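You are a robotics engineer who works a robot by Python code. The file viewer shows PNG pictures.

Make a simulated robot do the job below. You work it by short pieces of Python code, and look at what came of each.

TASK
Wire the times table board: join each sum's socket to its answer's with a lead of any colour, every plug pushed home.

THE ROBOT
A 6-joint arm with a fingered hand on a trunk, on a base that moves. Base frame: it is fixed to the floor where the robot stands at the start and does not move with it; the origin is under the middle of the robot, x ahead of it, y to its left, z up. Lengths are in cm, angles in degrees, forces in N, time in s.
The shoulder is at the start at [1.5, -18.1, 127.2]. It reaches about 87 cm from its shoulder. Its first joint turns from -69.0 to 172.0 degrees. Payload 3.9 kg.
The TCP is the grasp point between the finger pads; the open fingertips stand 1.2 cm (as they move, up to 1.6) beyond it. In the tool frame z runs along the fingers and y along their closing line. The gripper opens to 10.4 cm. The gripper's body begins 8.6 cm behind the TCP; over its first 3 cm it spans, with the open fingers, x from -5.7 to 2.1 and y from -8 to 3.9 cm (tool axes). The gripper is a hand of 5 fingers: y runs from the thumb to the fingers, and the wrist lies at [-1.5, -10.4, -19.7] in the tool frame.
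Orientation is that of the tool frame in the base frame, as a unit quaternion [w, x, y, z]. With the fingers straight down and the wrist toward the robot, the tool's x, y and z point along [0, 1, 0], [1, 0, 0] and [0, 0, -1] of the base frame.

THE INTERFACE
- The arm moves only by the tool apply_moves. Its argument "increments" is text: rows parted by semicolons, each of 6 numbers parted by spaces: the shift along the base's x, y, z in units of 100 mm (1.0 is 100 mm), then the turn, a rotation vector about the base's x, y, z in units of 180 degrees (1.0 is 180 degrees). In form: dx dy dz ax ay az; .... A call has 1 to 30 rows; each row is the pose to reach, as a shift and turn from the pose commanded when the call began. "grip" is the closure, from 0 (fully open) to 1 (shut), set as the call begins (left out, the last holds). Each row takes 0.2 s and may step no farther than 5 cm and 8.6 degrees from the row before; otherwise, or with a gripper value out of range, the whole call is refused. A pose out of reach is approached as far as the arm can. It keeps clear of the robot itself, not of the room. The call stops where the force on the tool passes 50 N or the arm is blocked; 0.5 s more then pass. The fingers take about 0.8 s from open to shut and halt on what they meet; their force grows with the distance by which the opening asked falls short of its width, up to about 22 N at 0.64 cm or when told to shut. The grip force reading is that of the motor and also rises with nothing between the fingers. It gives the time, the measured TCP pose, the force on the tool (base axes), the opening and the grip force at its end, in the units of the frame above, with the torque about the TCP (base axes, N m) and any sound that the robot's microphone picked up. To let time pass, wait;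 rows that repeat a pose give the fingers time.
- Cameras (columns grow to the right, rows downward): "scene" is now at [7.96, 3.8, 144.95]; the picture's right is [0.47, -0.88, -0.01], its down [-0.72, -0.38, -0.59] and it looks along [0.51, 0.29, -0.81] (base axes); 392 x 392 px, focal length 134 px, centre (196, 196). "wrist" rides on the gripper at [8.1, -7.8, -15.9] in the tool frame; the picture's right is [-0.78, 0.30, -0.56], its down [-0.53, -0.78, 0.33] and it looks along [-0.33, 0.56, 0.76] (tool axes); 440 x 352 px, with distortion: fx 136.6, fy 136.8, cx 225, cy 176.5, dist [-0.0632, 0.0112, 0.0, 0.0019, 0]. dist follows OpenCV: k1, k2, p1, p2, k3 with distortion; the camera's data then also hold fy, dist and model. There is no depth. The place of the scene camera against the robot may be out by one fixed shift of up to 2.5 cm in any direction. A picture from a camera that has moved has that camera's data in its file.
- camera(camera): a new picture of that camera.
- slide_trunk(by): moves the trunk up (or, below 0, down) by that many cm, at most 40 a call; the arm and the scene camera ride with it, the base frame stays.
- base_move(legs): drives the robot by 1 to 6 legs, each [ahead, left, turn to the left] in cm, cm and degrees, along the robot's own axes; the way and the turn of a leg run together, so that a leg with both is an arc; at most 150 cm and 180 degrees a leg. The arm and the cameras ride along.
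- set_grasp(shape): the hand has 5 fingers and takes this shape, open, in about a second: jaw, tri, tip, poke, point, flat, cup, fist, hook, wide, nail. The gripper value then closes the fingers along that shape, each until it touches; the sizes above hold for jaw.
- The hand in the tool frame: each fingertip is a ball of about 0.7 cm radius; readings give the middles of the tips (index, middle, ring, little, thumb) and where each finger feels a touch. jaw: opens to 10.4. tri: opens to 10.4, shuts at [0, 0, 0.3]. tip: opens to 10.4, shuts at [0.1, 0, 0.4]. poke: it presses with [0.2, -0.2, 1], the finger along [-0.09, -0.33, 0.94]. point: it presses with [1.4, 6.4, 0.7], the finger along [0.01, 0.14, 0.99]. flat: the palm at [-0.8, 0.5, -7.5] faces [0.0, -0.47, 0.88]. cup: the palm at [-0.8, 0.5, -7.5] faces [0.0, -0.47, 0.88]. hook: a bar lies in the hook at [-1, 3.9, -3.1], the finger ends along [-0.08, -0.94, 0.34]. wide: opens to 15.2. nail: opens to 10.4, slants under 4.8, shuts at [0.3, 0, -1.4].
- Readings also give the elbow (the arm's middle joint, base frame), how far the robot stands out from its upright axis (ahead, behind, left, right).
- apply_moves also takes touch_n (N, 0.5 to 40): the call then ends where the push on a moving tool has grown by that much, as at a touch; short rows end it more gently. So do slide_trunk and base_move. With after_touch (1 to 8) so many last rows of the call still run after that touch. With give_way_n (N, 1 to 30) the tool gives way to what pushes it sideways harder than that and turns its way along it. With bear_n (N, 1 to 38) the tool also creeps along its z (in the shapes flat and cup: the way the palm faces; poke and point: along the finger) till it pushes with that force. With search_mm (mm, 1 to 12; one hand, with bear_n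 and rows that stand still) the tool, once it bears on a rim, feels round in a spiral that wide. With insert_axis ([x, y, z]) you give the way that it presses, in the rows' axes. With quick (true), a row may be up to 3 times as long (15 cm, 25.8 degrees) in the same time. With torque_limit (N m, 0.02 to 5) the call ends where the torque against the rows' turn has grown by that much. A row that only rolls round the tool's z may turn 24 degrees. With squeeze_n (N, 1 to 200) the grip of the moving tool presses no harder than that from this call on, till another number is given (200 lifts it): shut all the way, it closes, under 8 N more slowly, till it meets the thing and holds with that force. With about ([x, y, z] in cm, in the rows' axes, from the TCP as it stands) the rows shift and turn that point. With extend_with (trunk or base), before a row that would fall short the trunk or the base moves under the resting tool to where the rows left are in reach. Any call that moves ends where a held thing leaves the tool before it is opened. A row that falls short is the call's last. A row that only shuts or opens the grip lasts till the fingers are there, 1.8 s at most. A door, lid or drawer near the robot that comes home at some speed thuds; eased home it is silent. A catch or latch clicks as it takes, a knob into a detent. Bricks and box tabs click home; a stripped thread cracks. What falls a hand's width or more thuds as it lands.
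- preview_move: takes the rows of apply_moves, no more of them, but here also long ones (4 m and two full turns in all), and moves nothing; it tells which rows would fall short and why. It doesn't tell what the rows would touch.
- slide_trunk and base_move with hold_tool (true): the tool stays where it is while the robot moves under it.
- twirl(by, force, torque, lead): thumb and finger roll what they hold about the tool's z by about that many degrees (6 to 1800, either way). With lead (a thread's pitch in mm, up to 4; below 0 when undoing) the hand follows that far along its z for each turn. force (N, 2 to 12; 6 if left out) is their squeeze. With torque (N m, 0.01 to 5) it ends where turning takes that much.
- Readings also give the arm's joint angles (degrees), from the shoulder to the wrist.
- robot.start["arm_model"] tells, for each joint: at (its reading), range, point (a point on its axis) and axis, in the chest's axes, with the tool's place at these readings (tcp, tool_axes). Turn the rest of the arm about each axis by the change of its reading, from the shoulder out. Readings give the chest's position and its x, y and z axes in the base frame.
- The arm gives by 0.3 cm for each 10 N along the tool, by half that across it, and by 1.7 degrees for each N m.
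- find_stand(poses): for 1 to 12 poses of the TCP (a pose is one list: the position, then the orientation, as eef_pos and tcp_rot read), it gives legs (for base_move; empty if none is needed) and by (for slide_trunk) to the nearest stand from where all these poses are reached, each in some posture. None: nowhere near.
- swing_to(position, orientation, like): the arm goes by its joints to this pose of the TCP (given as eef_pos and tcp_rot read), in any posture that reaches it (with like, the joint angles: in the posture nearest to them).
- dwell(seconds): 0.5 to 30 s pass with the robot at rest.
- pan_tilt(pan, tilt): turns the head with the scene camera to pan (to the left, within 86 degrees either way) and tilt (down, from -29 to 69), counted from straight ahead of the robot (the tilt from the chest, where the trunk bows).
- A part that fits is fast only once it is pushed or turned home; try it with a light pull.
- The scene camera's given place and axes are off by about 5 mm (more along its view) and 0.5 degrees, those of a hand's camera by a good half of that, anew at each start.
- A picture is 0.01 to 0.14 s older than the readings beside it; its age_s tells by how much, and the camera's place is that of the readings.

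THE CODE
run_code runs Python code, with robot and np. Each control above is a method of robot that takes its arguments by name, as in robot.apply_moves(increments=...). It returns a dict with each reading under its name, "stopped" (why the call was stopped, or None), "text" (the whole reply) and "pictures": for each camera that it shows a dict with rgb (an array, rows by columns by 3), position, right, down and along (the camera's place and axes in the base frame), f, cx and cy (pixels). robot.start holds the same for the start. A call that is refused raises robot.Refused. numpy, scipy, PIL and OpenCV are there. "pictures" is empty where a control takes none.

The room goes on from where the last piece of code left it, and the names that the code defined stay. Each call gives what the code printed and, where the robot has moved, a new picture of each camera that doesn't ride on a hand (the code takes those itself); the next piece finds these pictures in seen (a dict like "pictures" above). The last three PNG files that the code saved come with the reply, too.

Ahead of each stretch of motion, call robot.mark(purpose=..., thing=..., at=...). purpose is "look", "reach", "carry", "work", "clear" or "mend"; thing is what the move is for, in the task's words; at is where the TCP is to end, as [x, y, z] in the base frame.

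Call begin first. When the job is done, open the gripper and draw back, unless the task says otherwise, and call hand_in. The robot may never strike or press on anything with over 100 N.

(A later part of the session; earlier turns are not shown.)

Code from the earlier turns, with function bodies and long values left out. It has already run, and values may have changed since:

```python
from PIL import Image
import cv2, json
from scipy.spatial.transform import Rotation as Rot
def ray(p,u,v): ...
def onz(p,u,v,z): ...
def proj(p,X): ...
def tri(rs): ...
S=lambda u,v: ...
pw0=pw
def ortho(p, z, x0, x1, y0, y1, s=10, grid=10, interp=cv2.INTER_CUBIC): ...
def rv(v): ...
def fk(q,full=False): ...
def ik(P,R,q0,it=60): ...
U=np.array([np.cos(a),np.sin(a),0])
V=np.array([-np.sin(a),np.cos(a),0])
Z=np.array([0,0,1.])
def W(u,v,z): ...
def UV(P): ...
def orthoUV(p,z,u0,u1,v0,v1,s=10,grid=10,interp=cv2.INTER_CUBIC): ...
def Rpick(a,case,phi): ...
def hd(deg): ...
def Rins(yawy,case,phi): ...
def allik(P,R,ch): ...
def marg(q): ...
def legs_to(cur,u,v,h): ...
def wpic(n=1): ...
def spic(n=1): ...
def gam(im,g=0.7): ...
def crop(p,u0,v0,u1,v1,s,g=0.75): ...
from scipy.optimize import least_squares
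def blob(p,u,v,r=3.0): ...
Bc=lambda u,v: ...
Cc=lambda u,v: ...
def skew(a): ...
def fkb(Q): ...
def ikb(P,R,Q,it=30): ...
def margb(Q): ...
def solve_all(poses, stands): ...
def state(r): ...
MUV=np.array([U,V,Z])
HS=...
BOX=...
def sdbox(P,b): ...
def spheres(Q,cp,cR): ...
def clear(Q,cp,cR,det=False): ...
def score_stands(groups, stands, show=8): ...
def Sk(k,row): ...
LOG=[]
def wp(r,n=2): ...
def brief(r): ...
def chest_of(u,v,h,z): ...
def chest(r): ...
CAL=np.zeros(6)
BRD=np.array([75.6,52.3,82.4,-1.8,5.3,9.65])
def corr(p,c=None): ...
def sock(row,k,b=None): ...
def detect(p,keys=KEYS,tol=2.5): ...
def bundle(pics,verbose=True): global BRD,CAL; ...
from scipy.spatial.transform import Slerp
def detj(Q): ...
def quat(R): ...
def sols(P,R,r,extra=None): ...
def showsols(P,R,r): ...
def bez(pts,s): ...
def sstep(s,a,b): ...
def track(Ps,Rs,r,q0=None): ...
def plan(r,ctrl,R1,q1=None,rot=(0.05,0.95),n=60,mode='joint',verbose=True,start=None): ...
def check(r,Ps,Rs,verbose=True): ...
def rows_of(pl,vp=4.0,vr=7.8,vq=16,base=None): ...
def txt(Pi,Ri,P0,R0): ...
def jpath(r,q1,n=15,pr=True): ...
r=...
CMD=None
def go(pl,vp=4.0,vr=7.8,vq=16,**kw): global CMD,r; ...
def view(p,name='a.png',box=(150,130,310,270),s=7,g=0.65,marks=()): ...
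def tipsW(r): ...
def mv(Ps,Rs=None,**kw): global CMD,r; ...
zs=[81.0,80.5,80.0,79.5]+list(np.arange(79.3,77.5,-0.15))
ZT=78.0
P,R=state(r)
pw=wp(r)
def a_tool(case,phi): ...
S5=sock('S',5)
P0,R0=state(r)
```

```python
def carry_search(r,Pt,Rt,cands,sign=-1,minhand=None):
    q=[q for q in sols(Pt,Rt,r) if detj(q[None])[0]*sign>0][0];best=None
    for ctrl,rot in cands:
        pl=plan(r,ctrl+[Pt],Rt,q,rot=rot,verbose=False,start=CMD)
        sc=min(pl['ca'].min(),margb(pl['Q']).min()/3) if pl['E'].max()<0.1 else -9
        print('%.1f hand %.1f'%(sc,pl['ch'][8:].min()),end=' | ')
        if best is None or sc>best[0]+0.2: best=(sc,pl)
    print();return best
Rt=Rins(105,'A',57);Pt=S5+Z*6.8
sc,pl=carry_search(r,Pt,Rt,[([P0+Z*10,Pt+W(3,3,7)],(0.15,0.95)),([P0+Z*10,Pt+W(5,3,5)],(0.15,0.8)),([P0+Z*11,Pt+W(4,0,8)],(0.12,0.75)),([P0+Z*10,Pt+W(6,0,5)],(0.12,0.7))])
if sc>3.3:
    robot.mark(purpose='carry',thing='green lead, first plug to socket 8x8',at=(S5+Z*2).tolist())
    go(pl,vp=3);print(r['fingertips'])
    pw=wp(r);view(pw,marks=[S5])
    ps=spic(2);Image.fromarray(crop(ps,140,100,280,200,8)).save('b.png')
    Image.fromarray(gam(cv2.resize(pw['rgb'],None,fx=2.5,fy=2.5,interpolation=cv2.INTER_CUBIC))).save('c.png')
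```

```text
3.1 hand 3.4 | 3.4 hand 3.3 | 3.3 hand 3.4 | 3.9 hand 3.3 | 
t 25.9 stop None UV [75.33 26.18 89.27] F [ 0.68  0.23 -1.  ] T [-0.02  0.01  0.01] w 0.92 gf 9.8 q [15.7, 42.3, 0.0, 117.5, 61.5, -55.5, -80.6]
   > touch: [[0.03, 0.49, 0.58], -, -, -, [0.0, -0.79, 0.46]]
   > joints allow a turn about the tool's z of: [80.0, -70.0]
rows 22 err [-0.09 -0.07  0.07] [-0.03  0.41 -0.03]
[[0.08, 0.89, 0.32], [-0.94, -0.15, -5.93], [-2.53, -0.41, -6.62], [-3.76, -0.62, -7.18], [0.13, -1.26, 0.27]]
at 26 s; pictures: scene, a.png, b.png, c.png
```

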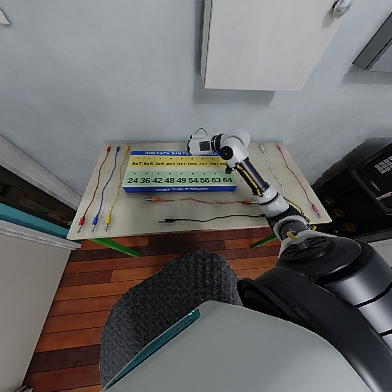

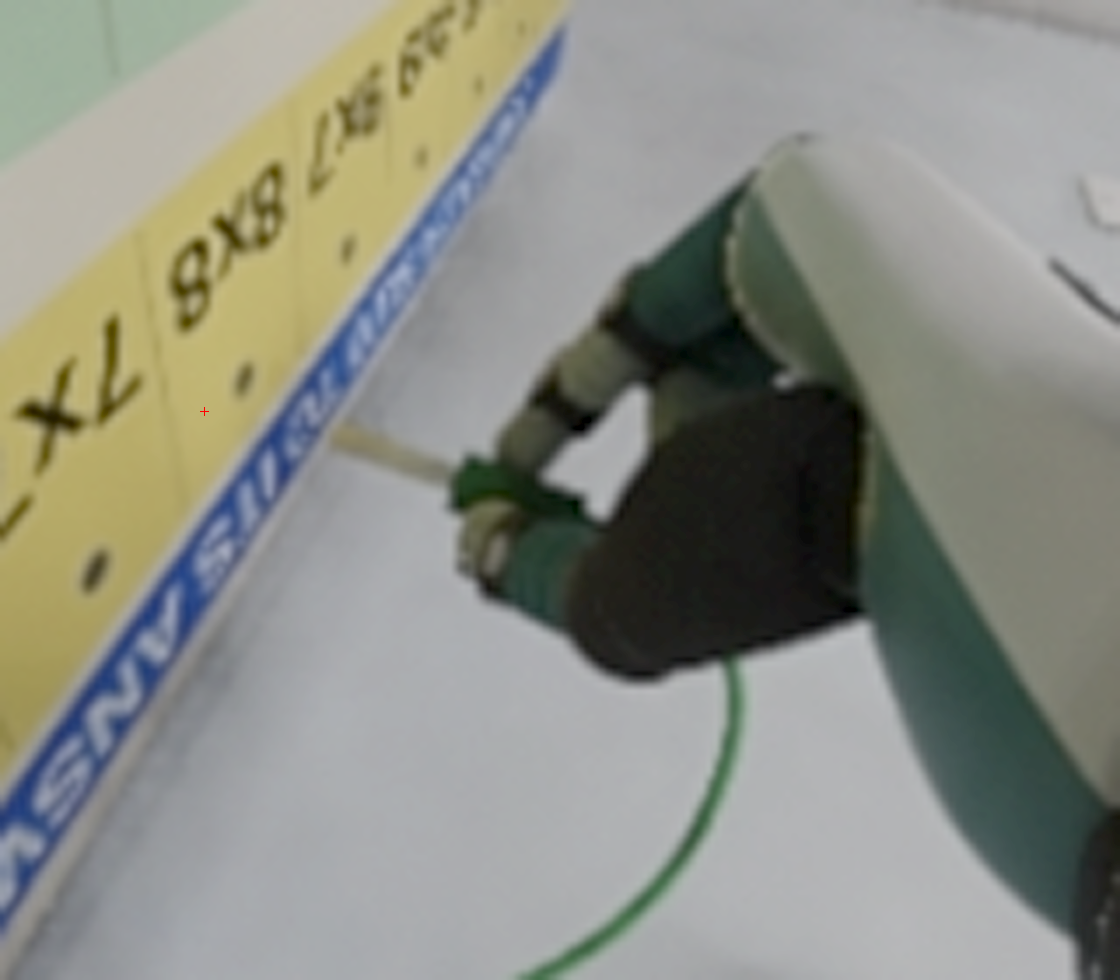

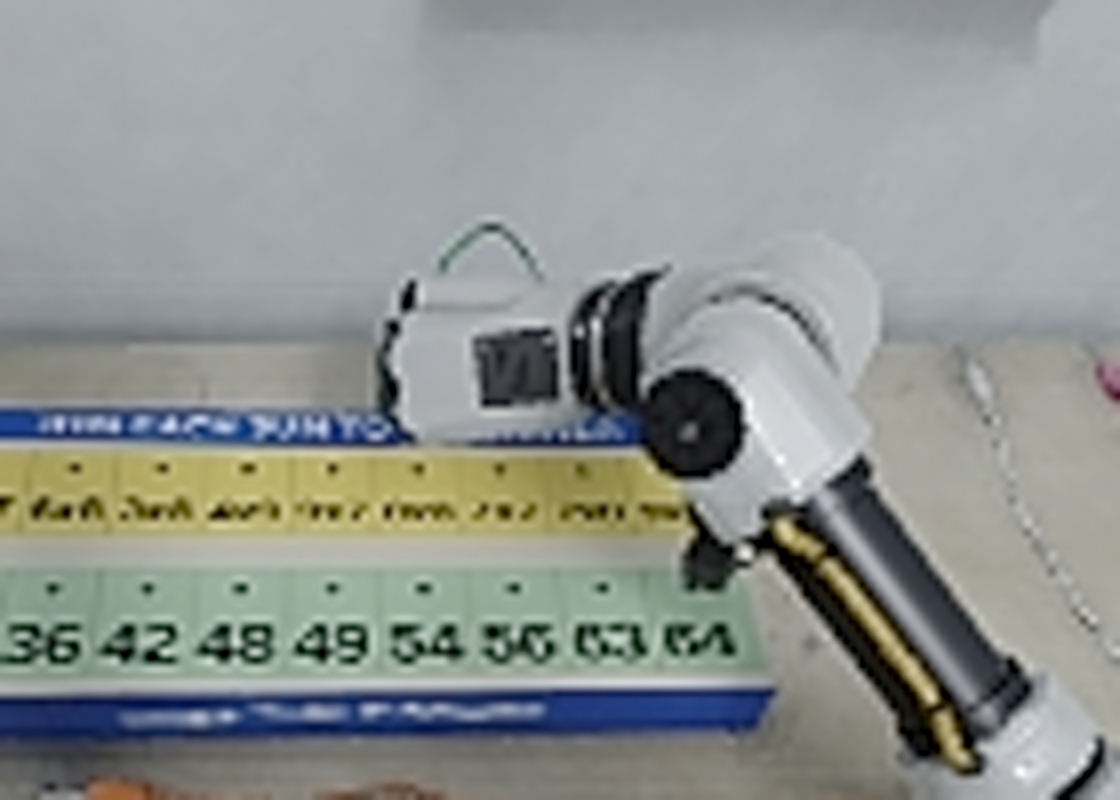

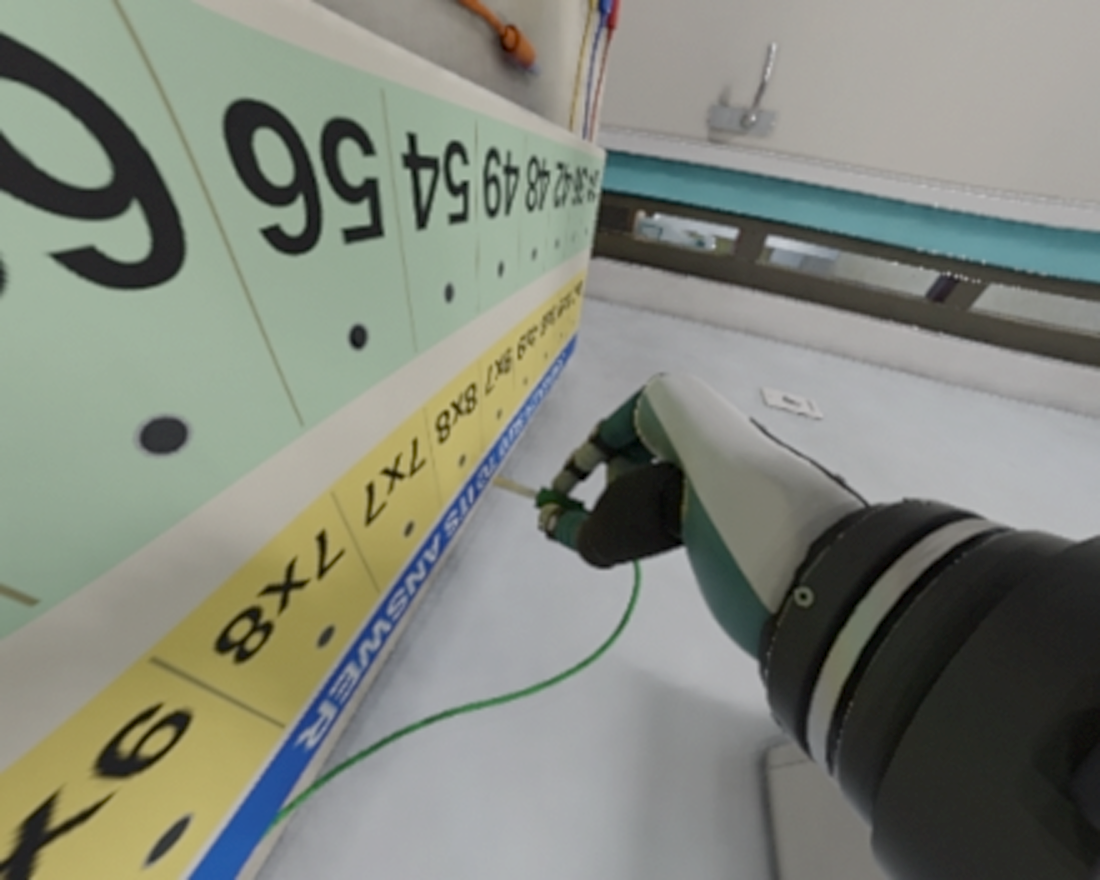

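```python
man={('S',3):(525,381),('S',4):(499,413),('S',5):(462,460),('S',6):(409,528),('S',7):(326,636),('S',8):(170,840),('A',3):(534,254),('A',4):(501,269),('A',5):(449,293),('A',6):(358,336),('A',7):(163,435),('A',2):(557,244)}
pw['obs']={}
for k,(u,v) in man.items():
    u,v=(u+.5)/2.5-.5,(v+.5)/2.5-.5
    c=corr(pw);X=sock(*k);rad=max(np.linalg.norm(proj(c,X+0.36*e)[0]-proj(c,X)[0]) for e in (U,V))
    b=blob(pw,u,v,rad*1.3+1.8);print(k,np.round([u,v],1),np.round(b,2),np.round(proj(c,X)[0],1));pw['obs'][k]=b[:2]
def bundle(pics,verbose=True,sp=0.1,sr=0.12):
    global CAL,BRD
    pics=[p for p in pics if p.get('obs')];n=len(pics)
    def f(x):
        res=[]
        for i,p in enumerate(pics):
            c=corr(p,x[:6]+x[12+6*i:18+6*i]);ks=list(p['obs']);res.append((proj(c,[sock(*k,x[6:12]) for k in ks])-np.array([p['obs'][k] for k in ks])).ravel()/0.15)
        e=x[12:].reshape(n,6)
        return np.concatenate(res+[(e[:,:3]/sp).ravel(),(e[:,3:]/sr).ravel(),x[:3]/0.3,x[3:6]/0.4])
    s=least_squares(f,np.r_[CAL,BRD,np.zeros(6*n)],loss='soft_l1',f_scale=2);CAL,BRD=s.x[:6],s.x[6:12]
    m=len(s.fun)-6*n-6
    if verbose:
        print('CAL',CAL,'BRD',np.round(BRD,3).tolist(),'rms px',np.sqrt(np.mean((s.fun[:m]*.15)**2)),'sd',np.sqrt(np.diag(np.linalg.inv(s.jac.T@s.jac)))[:12]);print(s.x[12:].reshape(n,6))
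bundle(LOG)
```

```text
('S', 3) [209.7 152.1] [209.67 152.04   0.25] [206.  154.9]
('S', 4) [199.3 164.9] [199.23 165.19   0.38] [194.6 168.8]
('S', 5) [184.5 183.7] [184.55 183.83   0.5 ] [178.7 188.3]
('S', 6) [163.3 210.9] [163.15 211.2    0.67] [155.6 217.1]
('S', 7) [130.1 254.1] [129.9  254.16   0.69] [119.8 262.4]
Traceback (most recent call last):
  File "code27", line 7, in <module>
    b=blob(pw,u,v,rad*1.3+1.8);print(k,np.round([u,v],1),np.round(b,2),np.round(proj(c,X)[0],1));pw['obs'][k]=b[:2]
                                                         ~~~~~~~~^^^^^
TypeError: unsupported operand type(s) for *: 'NoneType' and 'float'
at 26 s; pictures: none, as the robot has not moved
```

```python
pw['obs']={}
for k,(u,v) in man.items():
    if k==('S',8): continue
    u,v=(u+.5)/2.5-.5,(v+.5)/2.5-.5
    c=corr(pw);X=sock(*k);rad=max(np.linalg.norm(proj(c,X+0.36*e)[0]-proj(c,X)[0]) for e in (U,V))
    b=blob(pw,u,v,rad*1.3+1.8)
    if b is None: continue
    print(k,np.round([u,v],1),np.round(b,2),np.round(proj(c,X)[0],1));pw['obs'][k]=b[:2]
def bundle(pics,verbose=True,sp=0.1,sr=0.12):
    global CAL,BRD
    pics=[p for p in pics if p.get('obs')];n=len(pics)
    def f(x):
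        res=[]
        for i,p in enumerate(pics):
            c=corr(p,x[:6]+x[12+6*i:18+6*i]);ks=list(p['obs']);res.append((proj(c,[sock(*k,x[6:12]) for k in ks])-np.array([p['obs'][k] for k in ks])).ravel()/0.15)
        e=x[12:].reshape(n,6)
        return np.concatenate(res+[(e[:,:3]/sp).ravel(),(e[:,3:]/sr).ravel(),x[:3]/0.3,x[3:6]/0.4])
    s=least_squares(f,np.r_[CAL,BRD,np.zeros(6*n)],loss='soft_l1',f_scale=2);CAL,BRD=s.x[:6],s.x[6:12]
    m=len(s.fun)-6*n-6
    if verbose:
        print('CAL',CAL,'BRD',np.round(BRD,3).tolist(),'rms px',np.sqrt(np.mean((s.fun[:m]*.15)**2)),'sd',np.sqrt(np.diag(np.linalg.inv(s.jac.T@s.jac)))[:12]);print(s.x[12:].reshape(n,6))
bundle(LOG)
```

```text
('S', 3) [209.7 152.1] [209.67 152.04   0.25] [206.  154.9]
('S', 4) [199.3 164.9] [199.23 165.19   0.38] [194.6 168.8]
('S', 5) [184.5 183.7] [184.55 183.83   0.5 ] [178.7 188.3]
('S', 6) [163.3 210.9] [163.15 211.2    0.67] [155.6 217.1]
('S', 7) [130.1 254.1] [129.9  254.16   0.69] [119.8 262.4]
('A', 3) [213.3 101.3] [213.21 101.15   0.42] [208.7 103.9]
('A', 4) [200.1 107.3] [199.86 107.18   0.61] [194.  110.6]
('A', 5) [179.3 116.9] [179.16 116.77   0.72] [171.  121.5]
('A', 6) [142.9 134.1] [142.77 134.39   0.88] [130.3 141.7]
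('A', 7) [ 64.9 173.7] [ 64.91 173.85   0.78] [ 41.6 187.4]
('A', 2) [222.5  97.3] [223.14  97.02   0.24] [218.8  99.3]
CAL [-0.07  0.19 -0.31 -0.31 -0.13 -0.34] BRD [75.303, 52.136, 83.124, -1.564, 5.183, 9.468] rms px 0.08615157775414038 sd [0.15 0.1  0.19 0.12 0.08 0.11 0.13 0.22 0.22 0.13 0.03 0.05]
[[ 0.07  0.01 -0.03 -0.02  0.05  0.09]
 [ 0.01 -0.03 -0.01  0.03 -0.01 -0.04]
 [-0.1  -0.05  0.01 -0.02 -0.08  0.01]
 [ 0.01  0.05  0.04  0.01 -0.04 -0.03]
 [-0.    0.05 -0.03 -0.03  0.06 -0.06]]
at 26 s; pictures: none, as the robot has not moved
```

```python
ZB=83.0;BOX['board']=[58.3,80.7,6.7,56.3,70,ZB]
print(len(LOG))
pw=wp(r,6);pw['obs']=LOG[-2]['obs'];LOG.pop(-2)
def tool_cam(p):
    c=corr(p);q=dict(c);q['position']=p['R'].T@(c['position']-p['P'])
    for k in ('right','down','along'): q[k]=p['R'].T@c[k]
    return q
for p in LOG: print(tool_cam(p)['position'],tool_cam(p)['along'].round(4).tolist())
ims=[orthoUV(corr(LOG[i]),78.6,83,90,35,52,s=36,grid=1) for i in (4,5,6)]
Image.fromarray(gam(np.vstack([np.hstack(ims[:2]),np.hstack([ims[2],orthoUV(corr(LOG[1]),78.6,42,49,30,47,s=36,grid=1)])]),0.65)).save('a.png')
Image.fromarray(np.vstack([view(LOG[i],None,box=(180,180,245,215),s=18,g=0.6) for i in (6,7)])).save('b.png')
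```

```text
8
[  8.32  -8.24 -15.92] [-0.3344, 0.5515, 0.7642]
[  8.24  -8.25 -16.17] [-0.3339, 0.5522, 0.764]
[  8.07  -8.07 -16.02] [-0.3326, 0.5535, 0.7635]
[  8.27  -8.14 -16.04] [-0.3336, 0.55, 0.7657]
[  8.11  -8.23 -16.02] [-0.3346, 0.5503, 0.765]
[  8.1   -8.19 -16.11] [-0.3345, 0.5506, 0.7648]
[  8.34  -8.07 -16.05] [-0.3355, 0.5503, 0.7646]
[  8.19  -8.08 -16.  ] [-0.3346, 0.5523, 0.7636]
at 26 s; pictures: a.png, b.png
```

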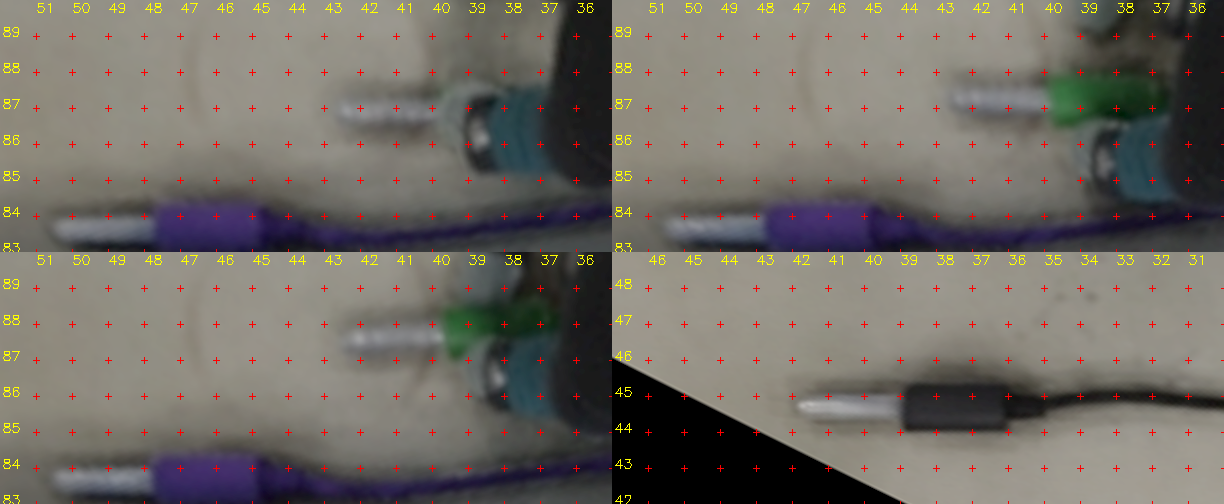

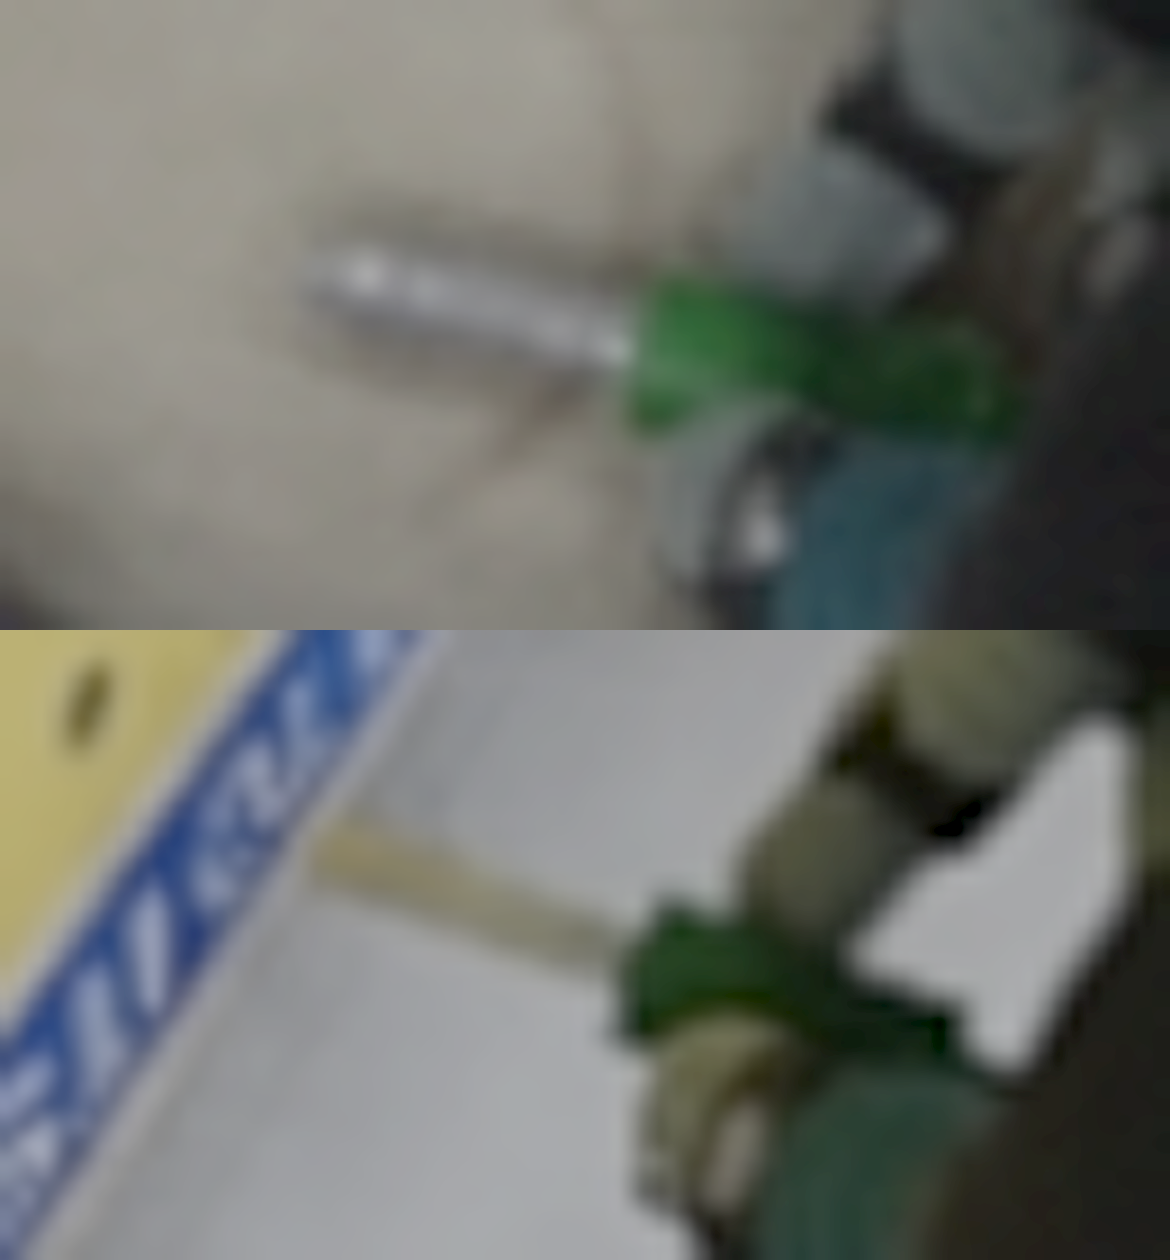

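```python
def camR(p):
    Rc=np.c_[p['right'],p['down'],p['along']];u,_,vt=np.linalg.svd(Rc);return u@vt
CT=np.mean([p['R'].T@(p['position']-p['P']) for p in LOG],0)
CR=Rot.from_matrix([p['R'].T@camR(p) for p in LOG]).mean().as_matrix()
print(CT,CR.T)
def tpose(p):
    R=camR(p)@CR.T;return np.array(p['position'])-R@CT,R
def tool_cam(p):
    P,R=tpose(p);c=corr(p);q=dict(c);q['position']=R.T@(c['position']-P)
    for k in ('right','down','along'): q[k]=R.T@c[k]
    return q
for p in LOG: print(UV(tpose(p)[0]),UV(p['P']))
def dirv(phi,sl): 
    a=np.array([np.sin(np.radians(phi)),np.tan(np.radians(sl)),np.cos(np.radians(phi))]);return a/np.linalg.norm(a)
def fit_inhand(p,tip,sh,g0,phi0,rear=None,sphi=5,ssl=3,L0=4.2,sL=0.4,sg=(0.1,0.08,0.12)):
    c=tool_cam(p)
    def f(x):
        g=x[:3];a=dirv(x[3],x[4]);L=x[5]
        res=[(proj(c,g+a*L)[0]-tip)/0.3,(proj(c,g+a*(L-2.9))[0]-sh)/0.3,(g-g0)/np.array(sg),[(x[3]-phi0)/sphi,x[4]/ssl,(L-L0)/sL]]
        if rear is not None: res.append((proj(c,g+a*(L-5.8))[0]-rear)/0.6)
        return np.concatenate(res)
    s=least_squares(f,np.r_[g0,phi0,0,L0]);x=s.x
    C=np.linalg.inv(s.jac.T@s.jac);tf=lambda x:x[:3]+dirv(x[3],x[4])*x[5]
    Jt=np.array([(tf(x+1e-4*e)-tf(x))/1e-4 for e in np.eye(6)]).T
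    print('g',x[:3],'phi %.1f slope %.1f L %.2f'%tuple(x[3:]),'tip',tf(x),'sd',np.sqrt(np.diag(Jt@C@Jt.T)),'res',s.fun)
    return tf(x),dirv(x[3],x[4])
Z18=lambda u,v:np.array([180+(u+.5)/18-.5,180+(v+.5)/18-.5])
p=LOG[6];P,R=tpose(p)
for nm,uv in (('tip',Z18(305,270)),('sh',Z18(655,350))):
    X=onz(corr(p),*uv,78.65);print(nm,UV(X),R.T@(X-P))
tip_t,a_t=fit_inhand(LOG[7],Z18(300,218),Z18(635,335),np.array([0.015,-0.15,0.52]),57,rear=Z18(945,445),L0=4.0,sL=0.2)
P,R=tpose(LOG[7]);print('tip world',UV(P+R@tip_t),'axis',UV(R@a_t),'socket',UV(sock('S',5)))
print('socket by ray',UV(onz(corr(LOG[7]),*LOG[7]['obs'][('S',5)],BRD[2])))
```

```text
[  8.15  -7.82 -15.9 ] [[-0.78  0.3  -0.56]
 [-0.53 -0.78  0.33]
 [-0.33  0.56  0.76]]
[ 62.92  24.29 106.52] [ 63.02  24.21 106.63]
[62.96 24.28 93.64] [63.04 24.26 93.51]
[67.29 17.3  93.65] [67.11 17.34 93.66]
[78.38 43.01 94.54] [78.38 42.94 94.51]
[87.73 38.47 81.36] [87.83 38.54 81.44]
[87.72 38.26 79.26] [87.77 38.39 79.26]
[87.72 38.24 79.32] [87.66 38.14 79.25]
[75.34 26.29 89.27] [75.33 26.18 89.27]
tip [87.46 42.52 78.65] [ 3.23 -0.27  2.89]
sh [87.72 39.51 78.65] [ 0.7  -0.01  1.25]
g [ 0.03 -0.1   0.52] phi 59.3 slope 1.1 L 4.07 tip [ 3.53 -0.02  2.6 ] sd [0.08 0.09 0.17] res [ 0.24  0.11 -1.31 -0.15  0.18  0.66  0.01  0.46  0.35  0.34  2.02  0.73]
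tip world [75.56 26.35 84.9 ] axis [-0.05  0.01 -1.  ] socket [74.6  26.23 83.12]
socket by ray [74.5  26.23 83.12]
at 26 s; pictures: none, as the robot has not moved
```

```python
def align(R,a_t):
    a=R@a_t;c=np.cross(a,-Z);n=np.linalg.norm(c)
    return R if n<1e-6 else rv(c/n*np.arctan2(n,a@-Z))@R
def rel(Ps,Rs,p,**kw):
    # true target poses -> rows, from the true pose in picture p
    global r,CMD
    P,R=tpose(p);r=robot.apply_moves(increments=txt(Ps,Rs,P,R),**kw);CMD=None;brief(r);return r
def aim(p,tip_t,a_t,X,hs):
    P,R=tpose(p);R1=align(R,a_t);t0=P+R@tip_t;Ps=[];Rs=[]
    sl=Slerp([0,1],Rot.from_matrix([R,R1]))
    for w,h in hs:
        Rw=sl(w).as_matrix();t=t0*(1-w)+X*w;t[2]=X[2]+h;Ps.append(t-Rw@tip_t);Rs.append(Rw)
    return Ps,Rs
X=sock('S',5).copy();X[:2]=(X[:2]+onz(corr(LOG[7]),*LOG[7]['obs'][('S',5)],BRD[2])[:2])/2
Ps,Rs=aim(LOG[7],tip_t,a_t,X,[(0.5,1.5),(0.9,1.1),(1,0.8),(1,0.55)]+[(1,h) for h in np.arange(0.4,-1.25,-0.15)])
robot.mark(purpose='work',thing='green lead, first plug into socket 8x8',at=(X+Z*1.3).tolist())
rel(Ps,Rs,LOG[7],touch_n=3)
pw=wp(r,3);P,R=tpose(pw);print('tip',UV(P+R@tip_t),'socket',UV(X))
view(pw,box=(170,165,260,235),s=12,marks=[X,P+R@tip_t])
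```

```text
t 29.5 stop None UV [74.05 26.05 86.45] F [-0.77  0.62  1.7 ] T [ 0.   -0.02 -0.01] w 0.88 gf 9.7 q [9.9, 40.5, 0.0, 118.7, 58.1, -50.2, -84.5]
   > touch: [[0.0, 0.5, 0.52], -, -, -, [-0.13, -0.73, 0.42]]
   > joints allow a turn about the tool's z of: [60.0, -90.0]
tip [74.49 26.2  82.2 ] socket [74.55 26.23 83.12]
at 30 s; pictures: scene, a.png
```

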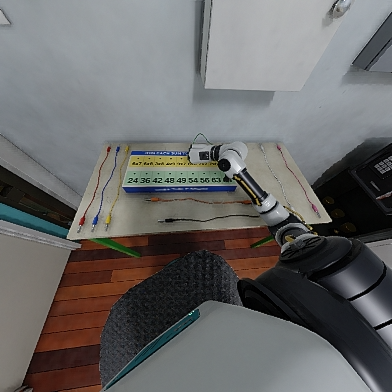

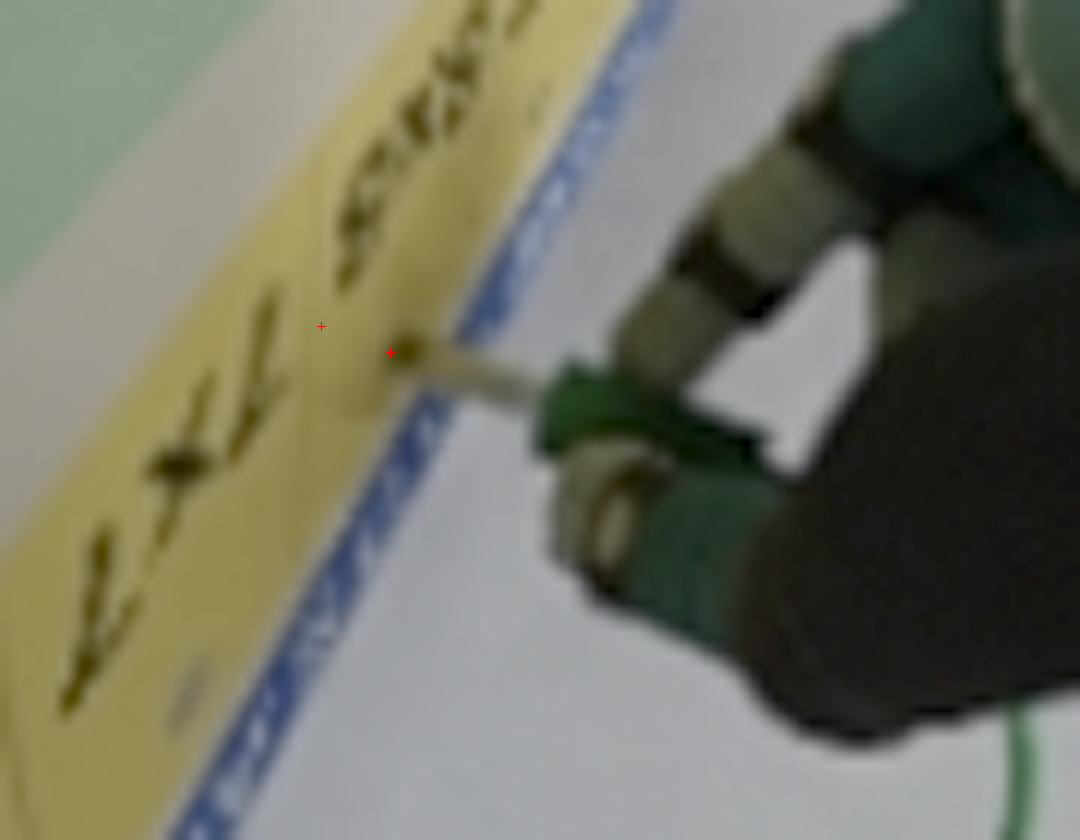

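```python
def hclear(P,R):
    h=(P+HS[:,:3]@R.T)@MUV.T
    d=np.stack([sdbox(h,b)-HS[:,3] for b in BOX.values()],-1).min(1);return d,h
d,h=hclear(P-Z*2.1,R);print(d,h[-1],UV(pw['position']-Z*2.1))
ps=spic(2);Image.fromarray(crop(ps,170,120,270,200,12)).save('b.png')
```

```text
[0.98 2.01 1.77 2.74 2.56 4.23 5.98 6.91 8.2  4.29 5.42 6.64 0.12] [58.03 13.18 85.81] [58.78 14.08 85.64]
at 30 s; pictures: b.png
```

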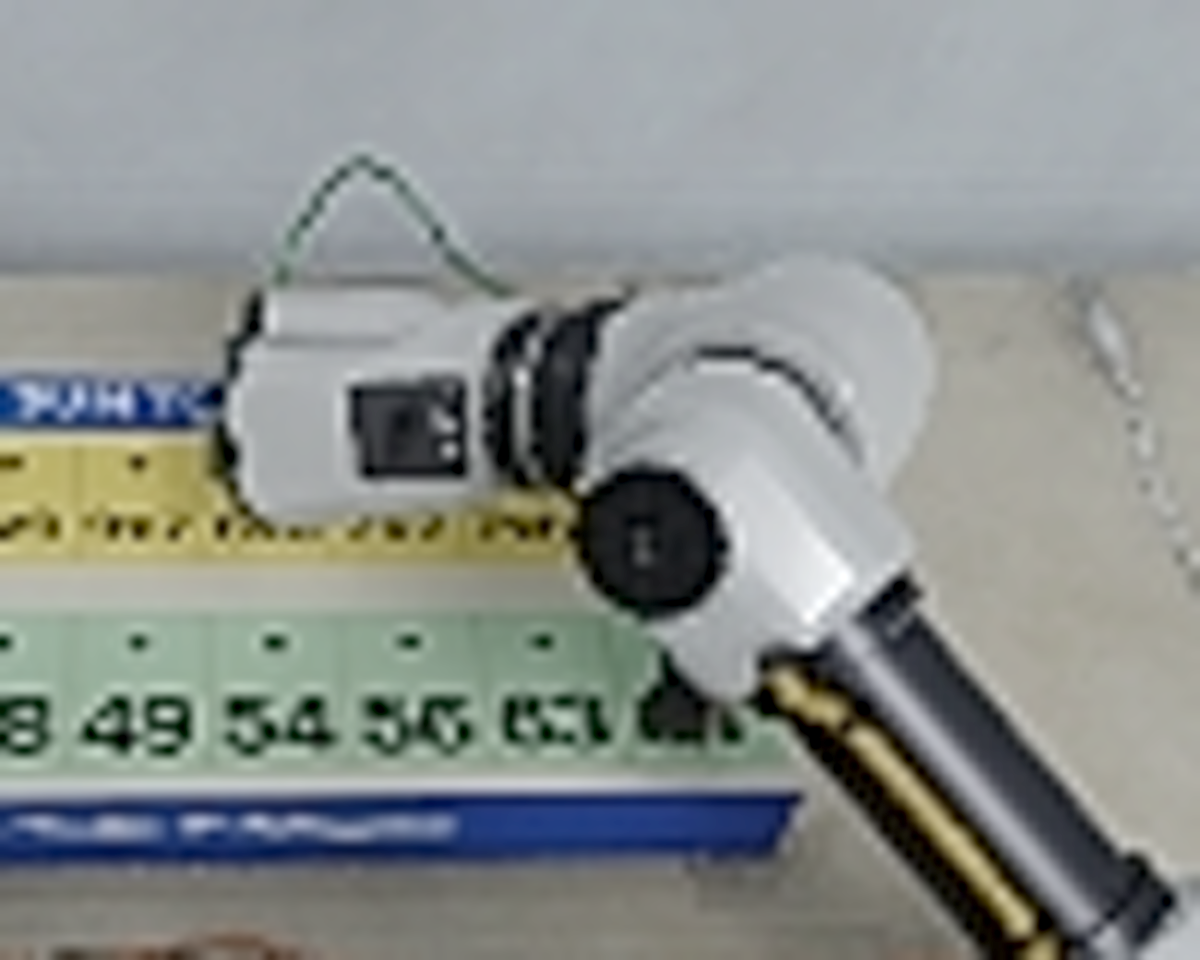

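```python
g_t=np.array([0.0,-0.1,0.5])
def push_rows(p,depth,piv=0,step=0.2,npiv=4):
    P,R=tpose(p);G=P+R@g_t;Ps=[];Rs=[]
    for i,d in enumerate(np.arange(step,depth+1e-6,step)):
        Rw=R@rv([0,np.radians(piv*min(1,(i+1)/npiv)),0]);Ps.append(G-Z*d-Rw@g_t);Rs.append(Rw)
    return Ps,Rs
Ps,Rs=push_rows(pw,2.8,piv=5)
print(UV(Rs[-1][:,2]),UV(R[:,2]),hclear(Ps[9],Rs[9])[0])
assert Rs[-1][2,2]<R[2,2]
rel(Ps,Rs,pw,touch_n=14)
pw=wp(r,3);P,R=tpose(pw);print('grip',UV(P+R@g_t),r['fingertips'])
view(pw,box=(170,165,260,235),s=12,marks=[X])
```

```text
[ 0.79  0.2  -0.58] [ 0.84  0.21 -0.51] [1.29 2.6  2.14 3.42 2.79 4.41 6.16 7.32 8.88 5.17 6.36 7.83 1.88]
t 32.5 stop stopped in row 12: the force on the tool changed by as much as was asked; the commanded pose now lies on the row's line, as far along as the tool got UV [73.54 25.93 85.03] F [-9.92 -2.62  0.1 ] T [-0.03  0.06  0.03] w 0.65 gf 22.3 q [11.5, 39.4, 0.0, 117.2, 59.0, -55.4, -83.4]
   > touch: [[-0.22, 0.52, 0.8], -, -, -, [-0.16, -0.56, 0.77]]
   > joints allow a turn about the tool's z of: [70.0, -90.0]
   > stopped in row 12: the force on the tool changed by as much as was asked; the commanded pose now lies on the row's line, as far along as the tool got
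grip [73.87 26.   84.82] [[0.21, 0.58, 0.34], [-0.94, -0.15, -5.93], [-2.53, -0.41, -6.62], [-3.76, -0.62, -7.18], [0.27, -0.68, 0.11]]
at 33 s; pictures: scene, a.png
```

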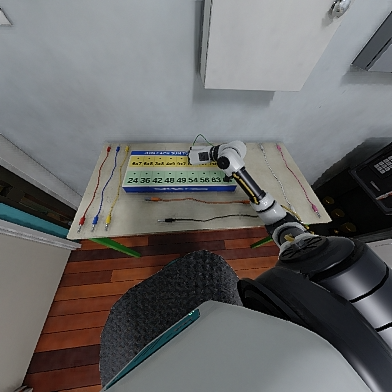

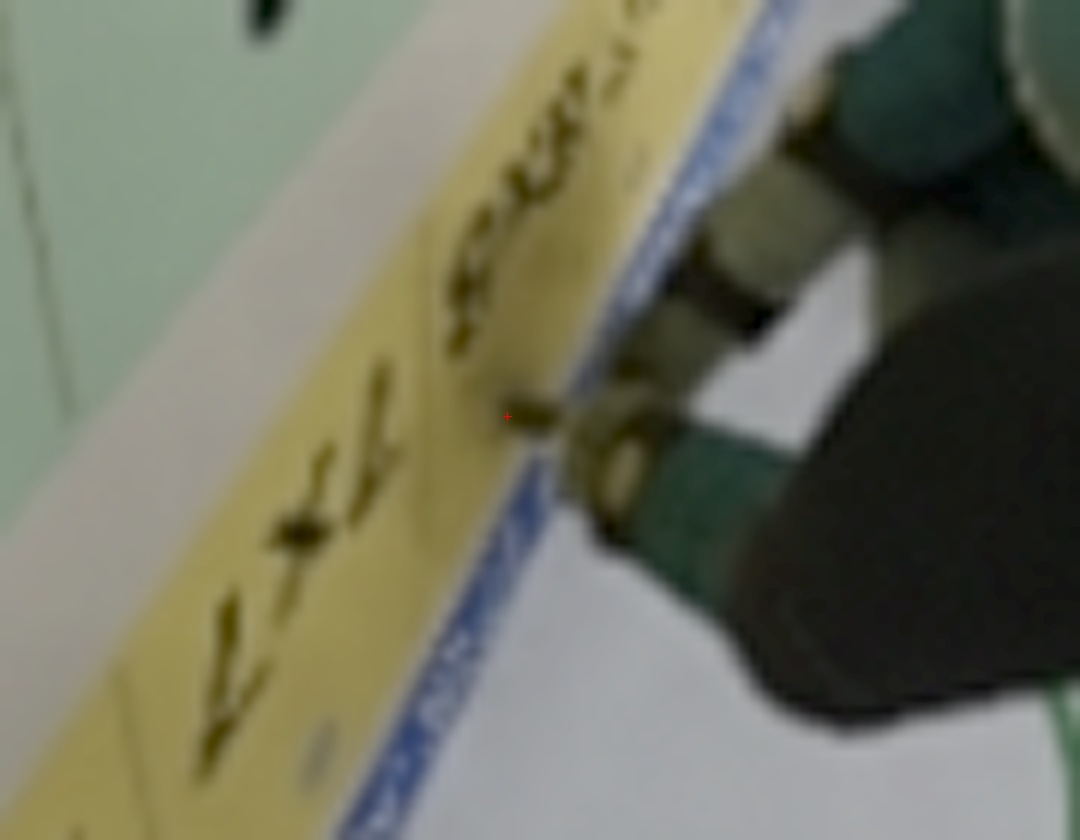

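```python
robot.mark(purpose='mend',thing='green lead, first plug: grip anew',at=(X+Z*2.7).tolist())
P,R=tpose(pw)
F=np.array(r['contact_force'])
G=X.copy();G[2]=85.8
Pt=G-R@np.array([0,0,0.15])
print(UV(Pt-P))
# the commanded pose lies about 0.3 cm ahead of the measured one (the arm gave way)
off=-F*0.03
r=robot.apply_moves(increments=txt([P,P+(Pt-off-P)*0.5,Pt-off],[R]*3,P,R),grip=0.76);CMD=None;brief(r)
pw=wp(r,3);P,R=tpose(pw);print('TCP',UV(P),'socket axis in tool',R.T@(G-P),r['fingertips'])
view(pw,box=(170,165,260,235),s=12,marks=[X,X+Z,X+2*Z,X+3*Z,X+4*Z])
```

```text
[0.98 0.2  0.78]
t 35.4 stop None UV [74.6  26.06 85.74] F [ 0.69  0.64 -0.6 ] T [0.   0.   0.01] w 2.49 gf 0.1 q [14.1, 38.8, 0.0, 115.9, 59.5, -57.2, -83.7]
   > joints allow a turn about the tool's z of: [70.0, -70.0]
TCP [74.59 26.22 85.72] socket axis in tool [-0.05  0.01 -0.08] [[0.06, 2.01, 0.39], [-0.78, -0.38, -4.64], [-2.5, -0.62, -5.47], [-3.53, -0.77, -6.19], [0.05, -1.96, 0.26]]
at 35 s; pictures: scene, a.png
```

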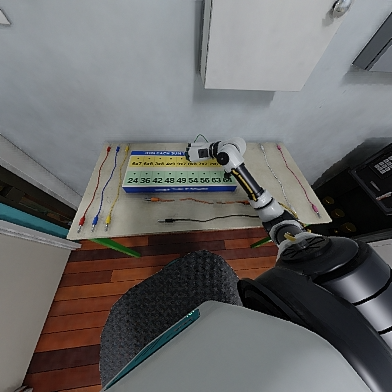

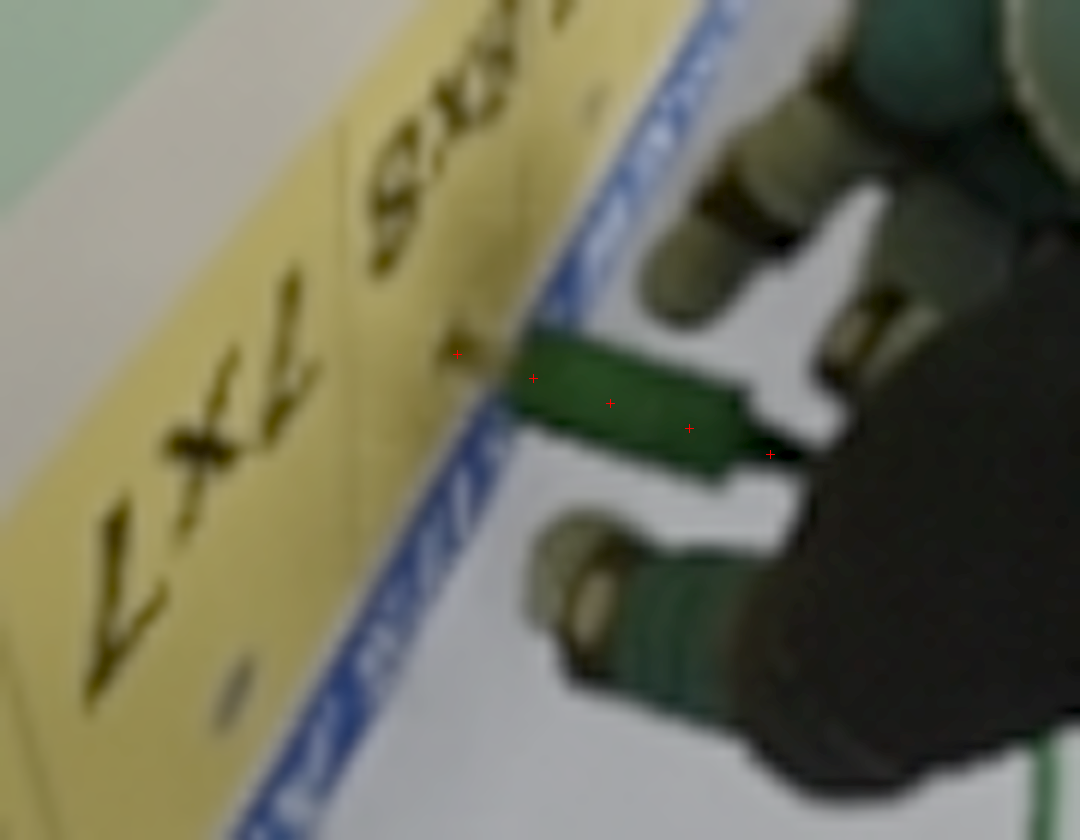

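```python
robot.mark(purpose='work',thing='green lead, first plug: push home',at=(X+Z*1.8).tolist())
P,R=tpose(pw)
rel([P],[R],pw,grip=1.0);print(r['fingertips'])
rel([P-Z*d for d in np.arange(0.15,1.55,0.15)],[R]*10,pw,touch_n=18)
pw=wp(r,3);P,R=tpose(pw);print('TCP',UV(P),r['fingertips'])
view(pw,box=(170,165,260,235),s=12,marks=[X,X+Z,X+2*Z,X+3*Z,X+4*Z])
```

```text
t 37.0 stop None UV [74.66 26.1  85.75] F [2.69 1.56 1.4 ] T [ 0.05 -0.01 -0.01] w 0.64 gf 22.2 q [14.1, 38.8, 0.0, 115.8, 59.5, -57.1, -83.8]
   > mean force: [0.26, 0.77, 0.16]
   > touch: [[0.19, 0.52, 0.23], -, -, -, [0.08, -0.68, 0.1]]
   > joints allow a turn about the tool's z of: [70.0, -70.0]
[[0.0, 0.84, 0.31], [-0.76, -0.27, -5.29], [-2.48, -0.68, -6.06], [-3.58, -0.69, -6.65], [-0.03, -1.15, 0.16]]
t 39.5 stop None UV [74.79 26.23 84.84] F [ 3.36  0.55 10.9 ] T [0.1  0.03 0.05] w 0.62 gf 22.0 q [13.6, 37.4, 0.0, 114.7, 58.7, -56.1, -85.3]
   > touch: [[0.21, 0.61, 0.08], -, -, -, [-0.05, -0.71, -0.14]]
   > joints allow a turn about the tool's z of: [70.0, -90.0]
TCP [74.87 26.31 85.04] [[0.07, 0.73, 0.41], [-0.79, -0.25, -5.84], [-2.47, -0.5, -6.55], [-3.69, -0.67, -7.13], [-0.27, -0.99, 0.17]]
at 40 s; pictures: scene, a.png
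```

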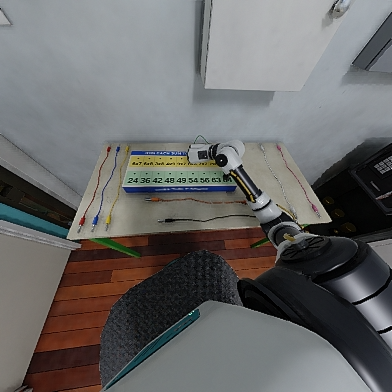

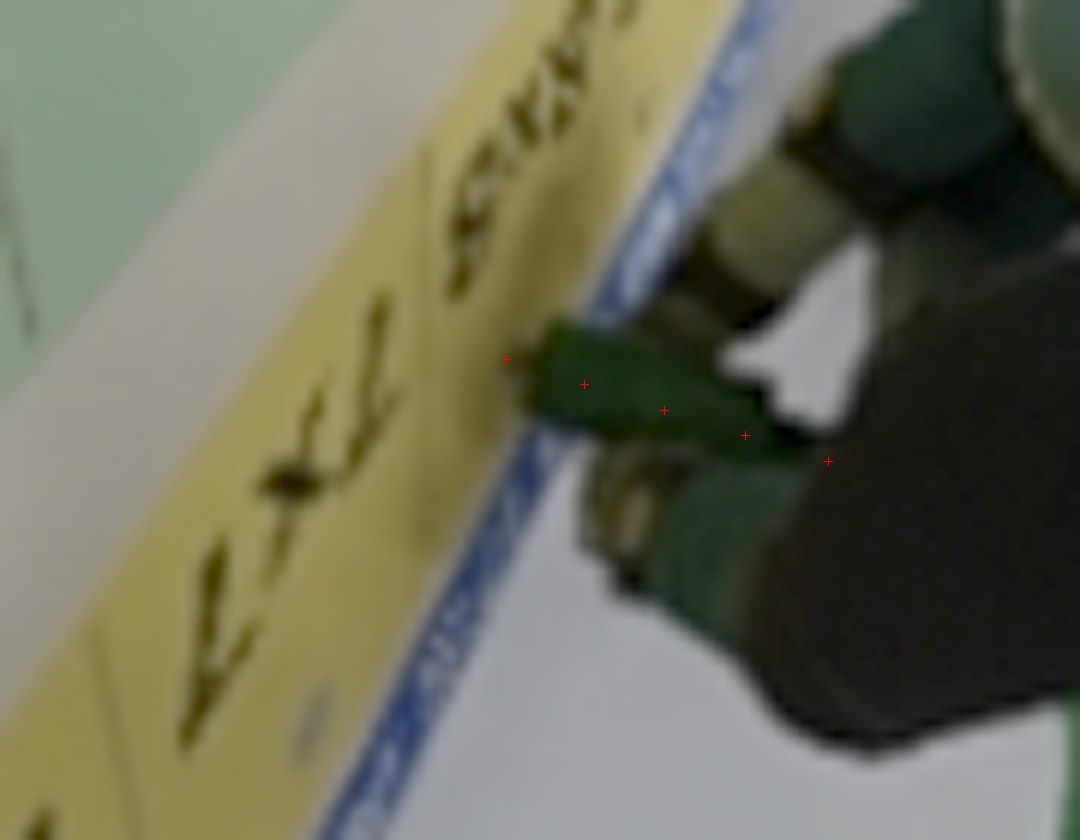

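```python
P,R=tpose(pw)
rel([P-Z*d for d in np.arange(0.15,0.95,0.15)],[R]*6,pw,touch_n=11)
pw=wp(r,3);P,R=tpose(pw);print('TCP',UV(P),r['fingertips'])
view(pw,box=(170,165,260,235),s=12,marks=[X,X+Z,X+2*Z,X+3*Z,X+4*Z])
```

```text
t 41.3 stop None UV [74.9  26.36 84.27] F [ 4.3   0.61 16.5 ] T [0.11 0.02 0.02] w 0.6 gf 21.8 q [13.3, 36.9, 0.0, 114.0, 58.7, -55.2, -86.5]
   > touch: [[0.31, 0.5, 0.13], -, -, -, [-0.11, -0.63, -0.18]]
   > joints allow a turn about the tool's z of: [70.0, -90.0]
   > heard: snap
TCP [74.89 26.43 84.54] [[0.07, 0.73, 0.41], [-0.79, -0.25, -5.84], [-2.47, -0.5, -6.55], [-3.69, -0.67, -7.13], [-0.31, -0.98, 0.07]]
at 41 s; pictures: scene, a.png
```

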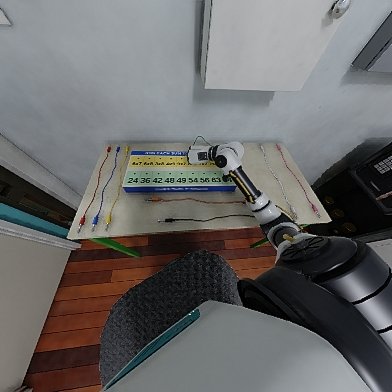

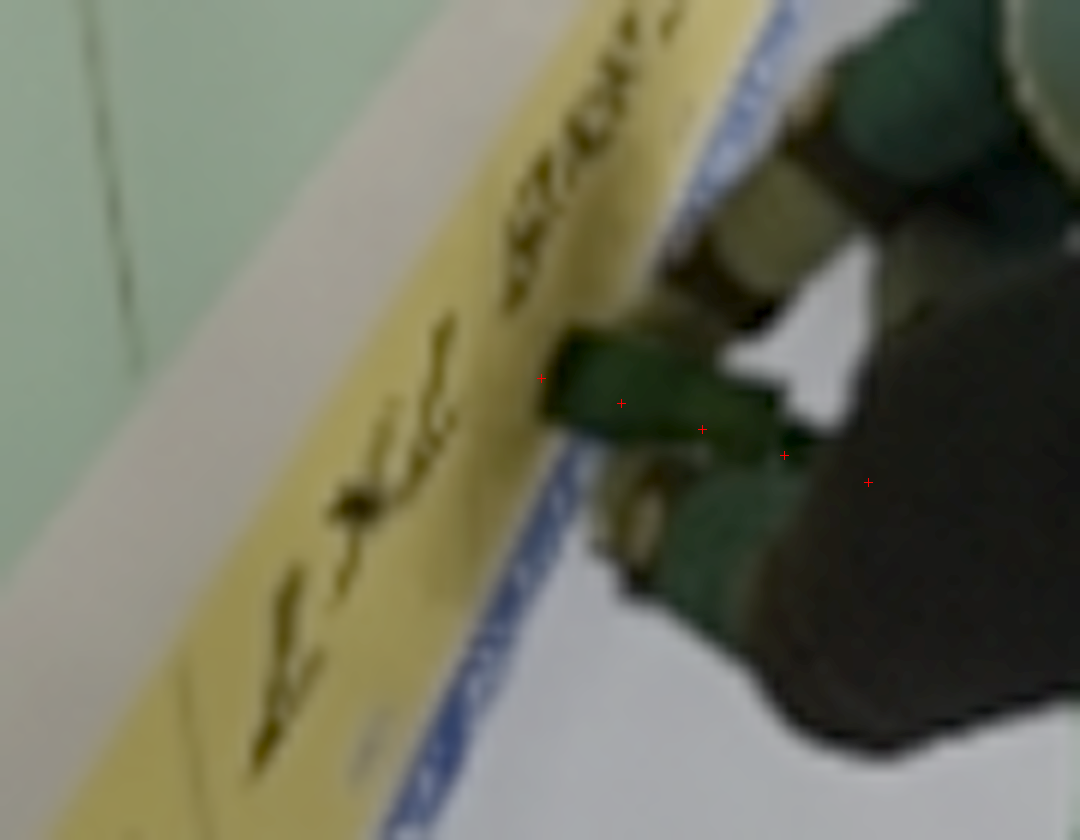

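```python
P,R=tpose(pw)
rel([P+Z*d for d in (0.5,1.0,1.3,1.5)],[R]*4,pw)
pw=wp(r,2);P,R=tpose(pw);print('TCP',UV(P))
view(pw,box=(170,165,260,235),s=12,marks=[X,X+Z,X+2*Z,X+3*Z,X+4*Z])
Image.fromarray(gam(np.hstack([orthoUV(corr(pw0),78.65,80,93,-8,12,s=30,grid=1),orthoUV(corr(LOG[2]),78.65,80,93,-8,12,s=30,grid=1)]),0.65)).save('b.png')
for phi in (52,58):
    print(phi);ss=showsols(W(88,-1.5,79.3),Rpick(hd(270),'B',phi),r)
for y in (-20,0,20): print(y);ss=showsols(sock('A',8)+Z*2,Rins(y,'B',55),r)
```

```text
t 42.5 stop None UV [74.97 26.22 84.59] F [4.51 2.93 0.1 ] T [0.05 0.04 0.  ] w 0.6 gf 22.1 q [13.7, 37.4, 0.0, 114.8, 58.6, -56.7, -84.7]
   > touch: [[0.22, 0.46, 0.04], -, -, -, [0.01, -0.55, -0.09]]
   > joints allow a turn about the tool's z of: [70.0, -90.0]
TCP [74.82 26.41 84.74]
52
    [ 45  27  52 -20 -61   5] marg 50 det -22.19 hand 1.6 arm 2.4
58
    [ 45  29  54 -12 -63   4] marg 52 det -21.94 hand 1.8 arm 4.0
-20
0
20
at 43 s; pictures: scene, a.png, b.png
```

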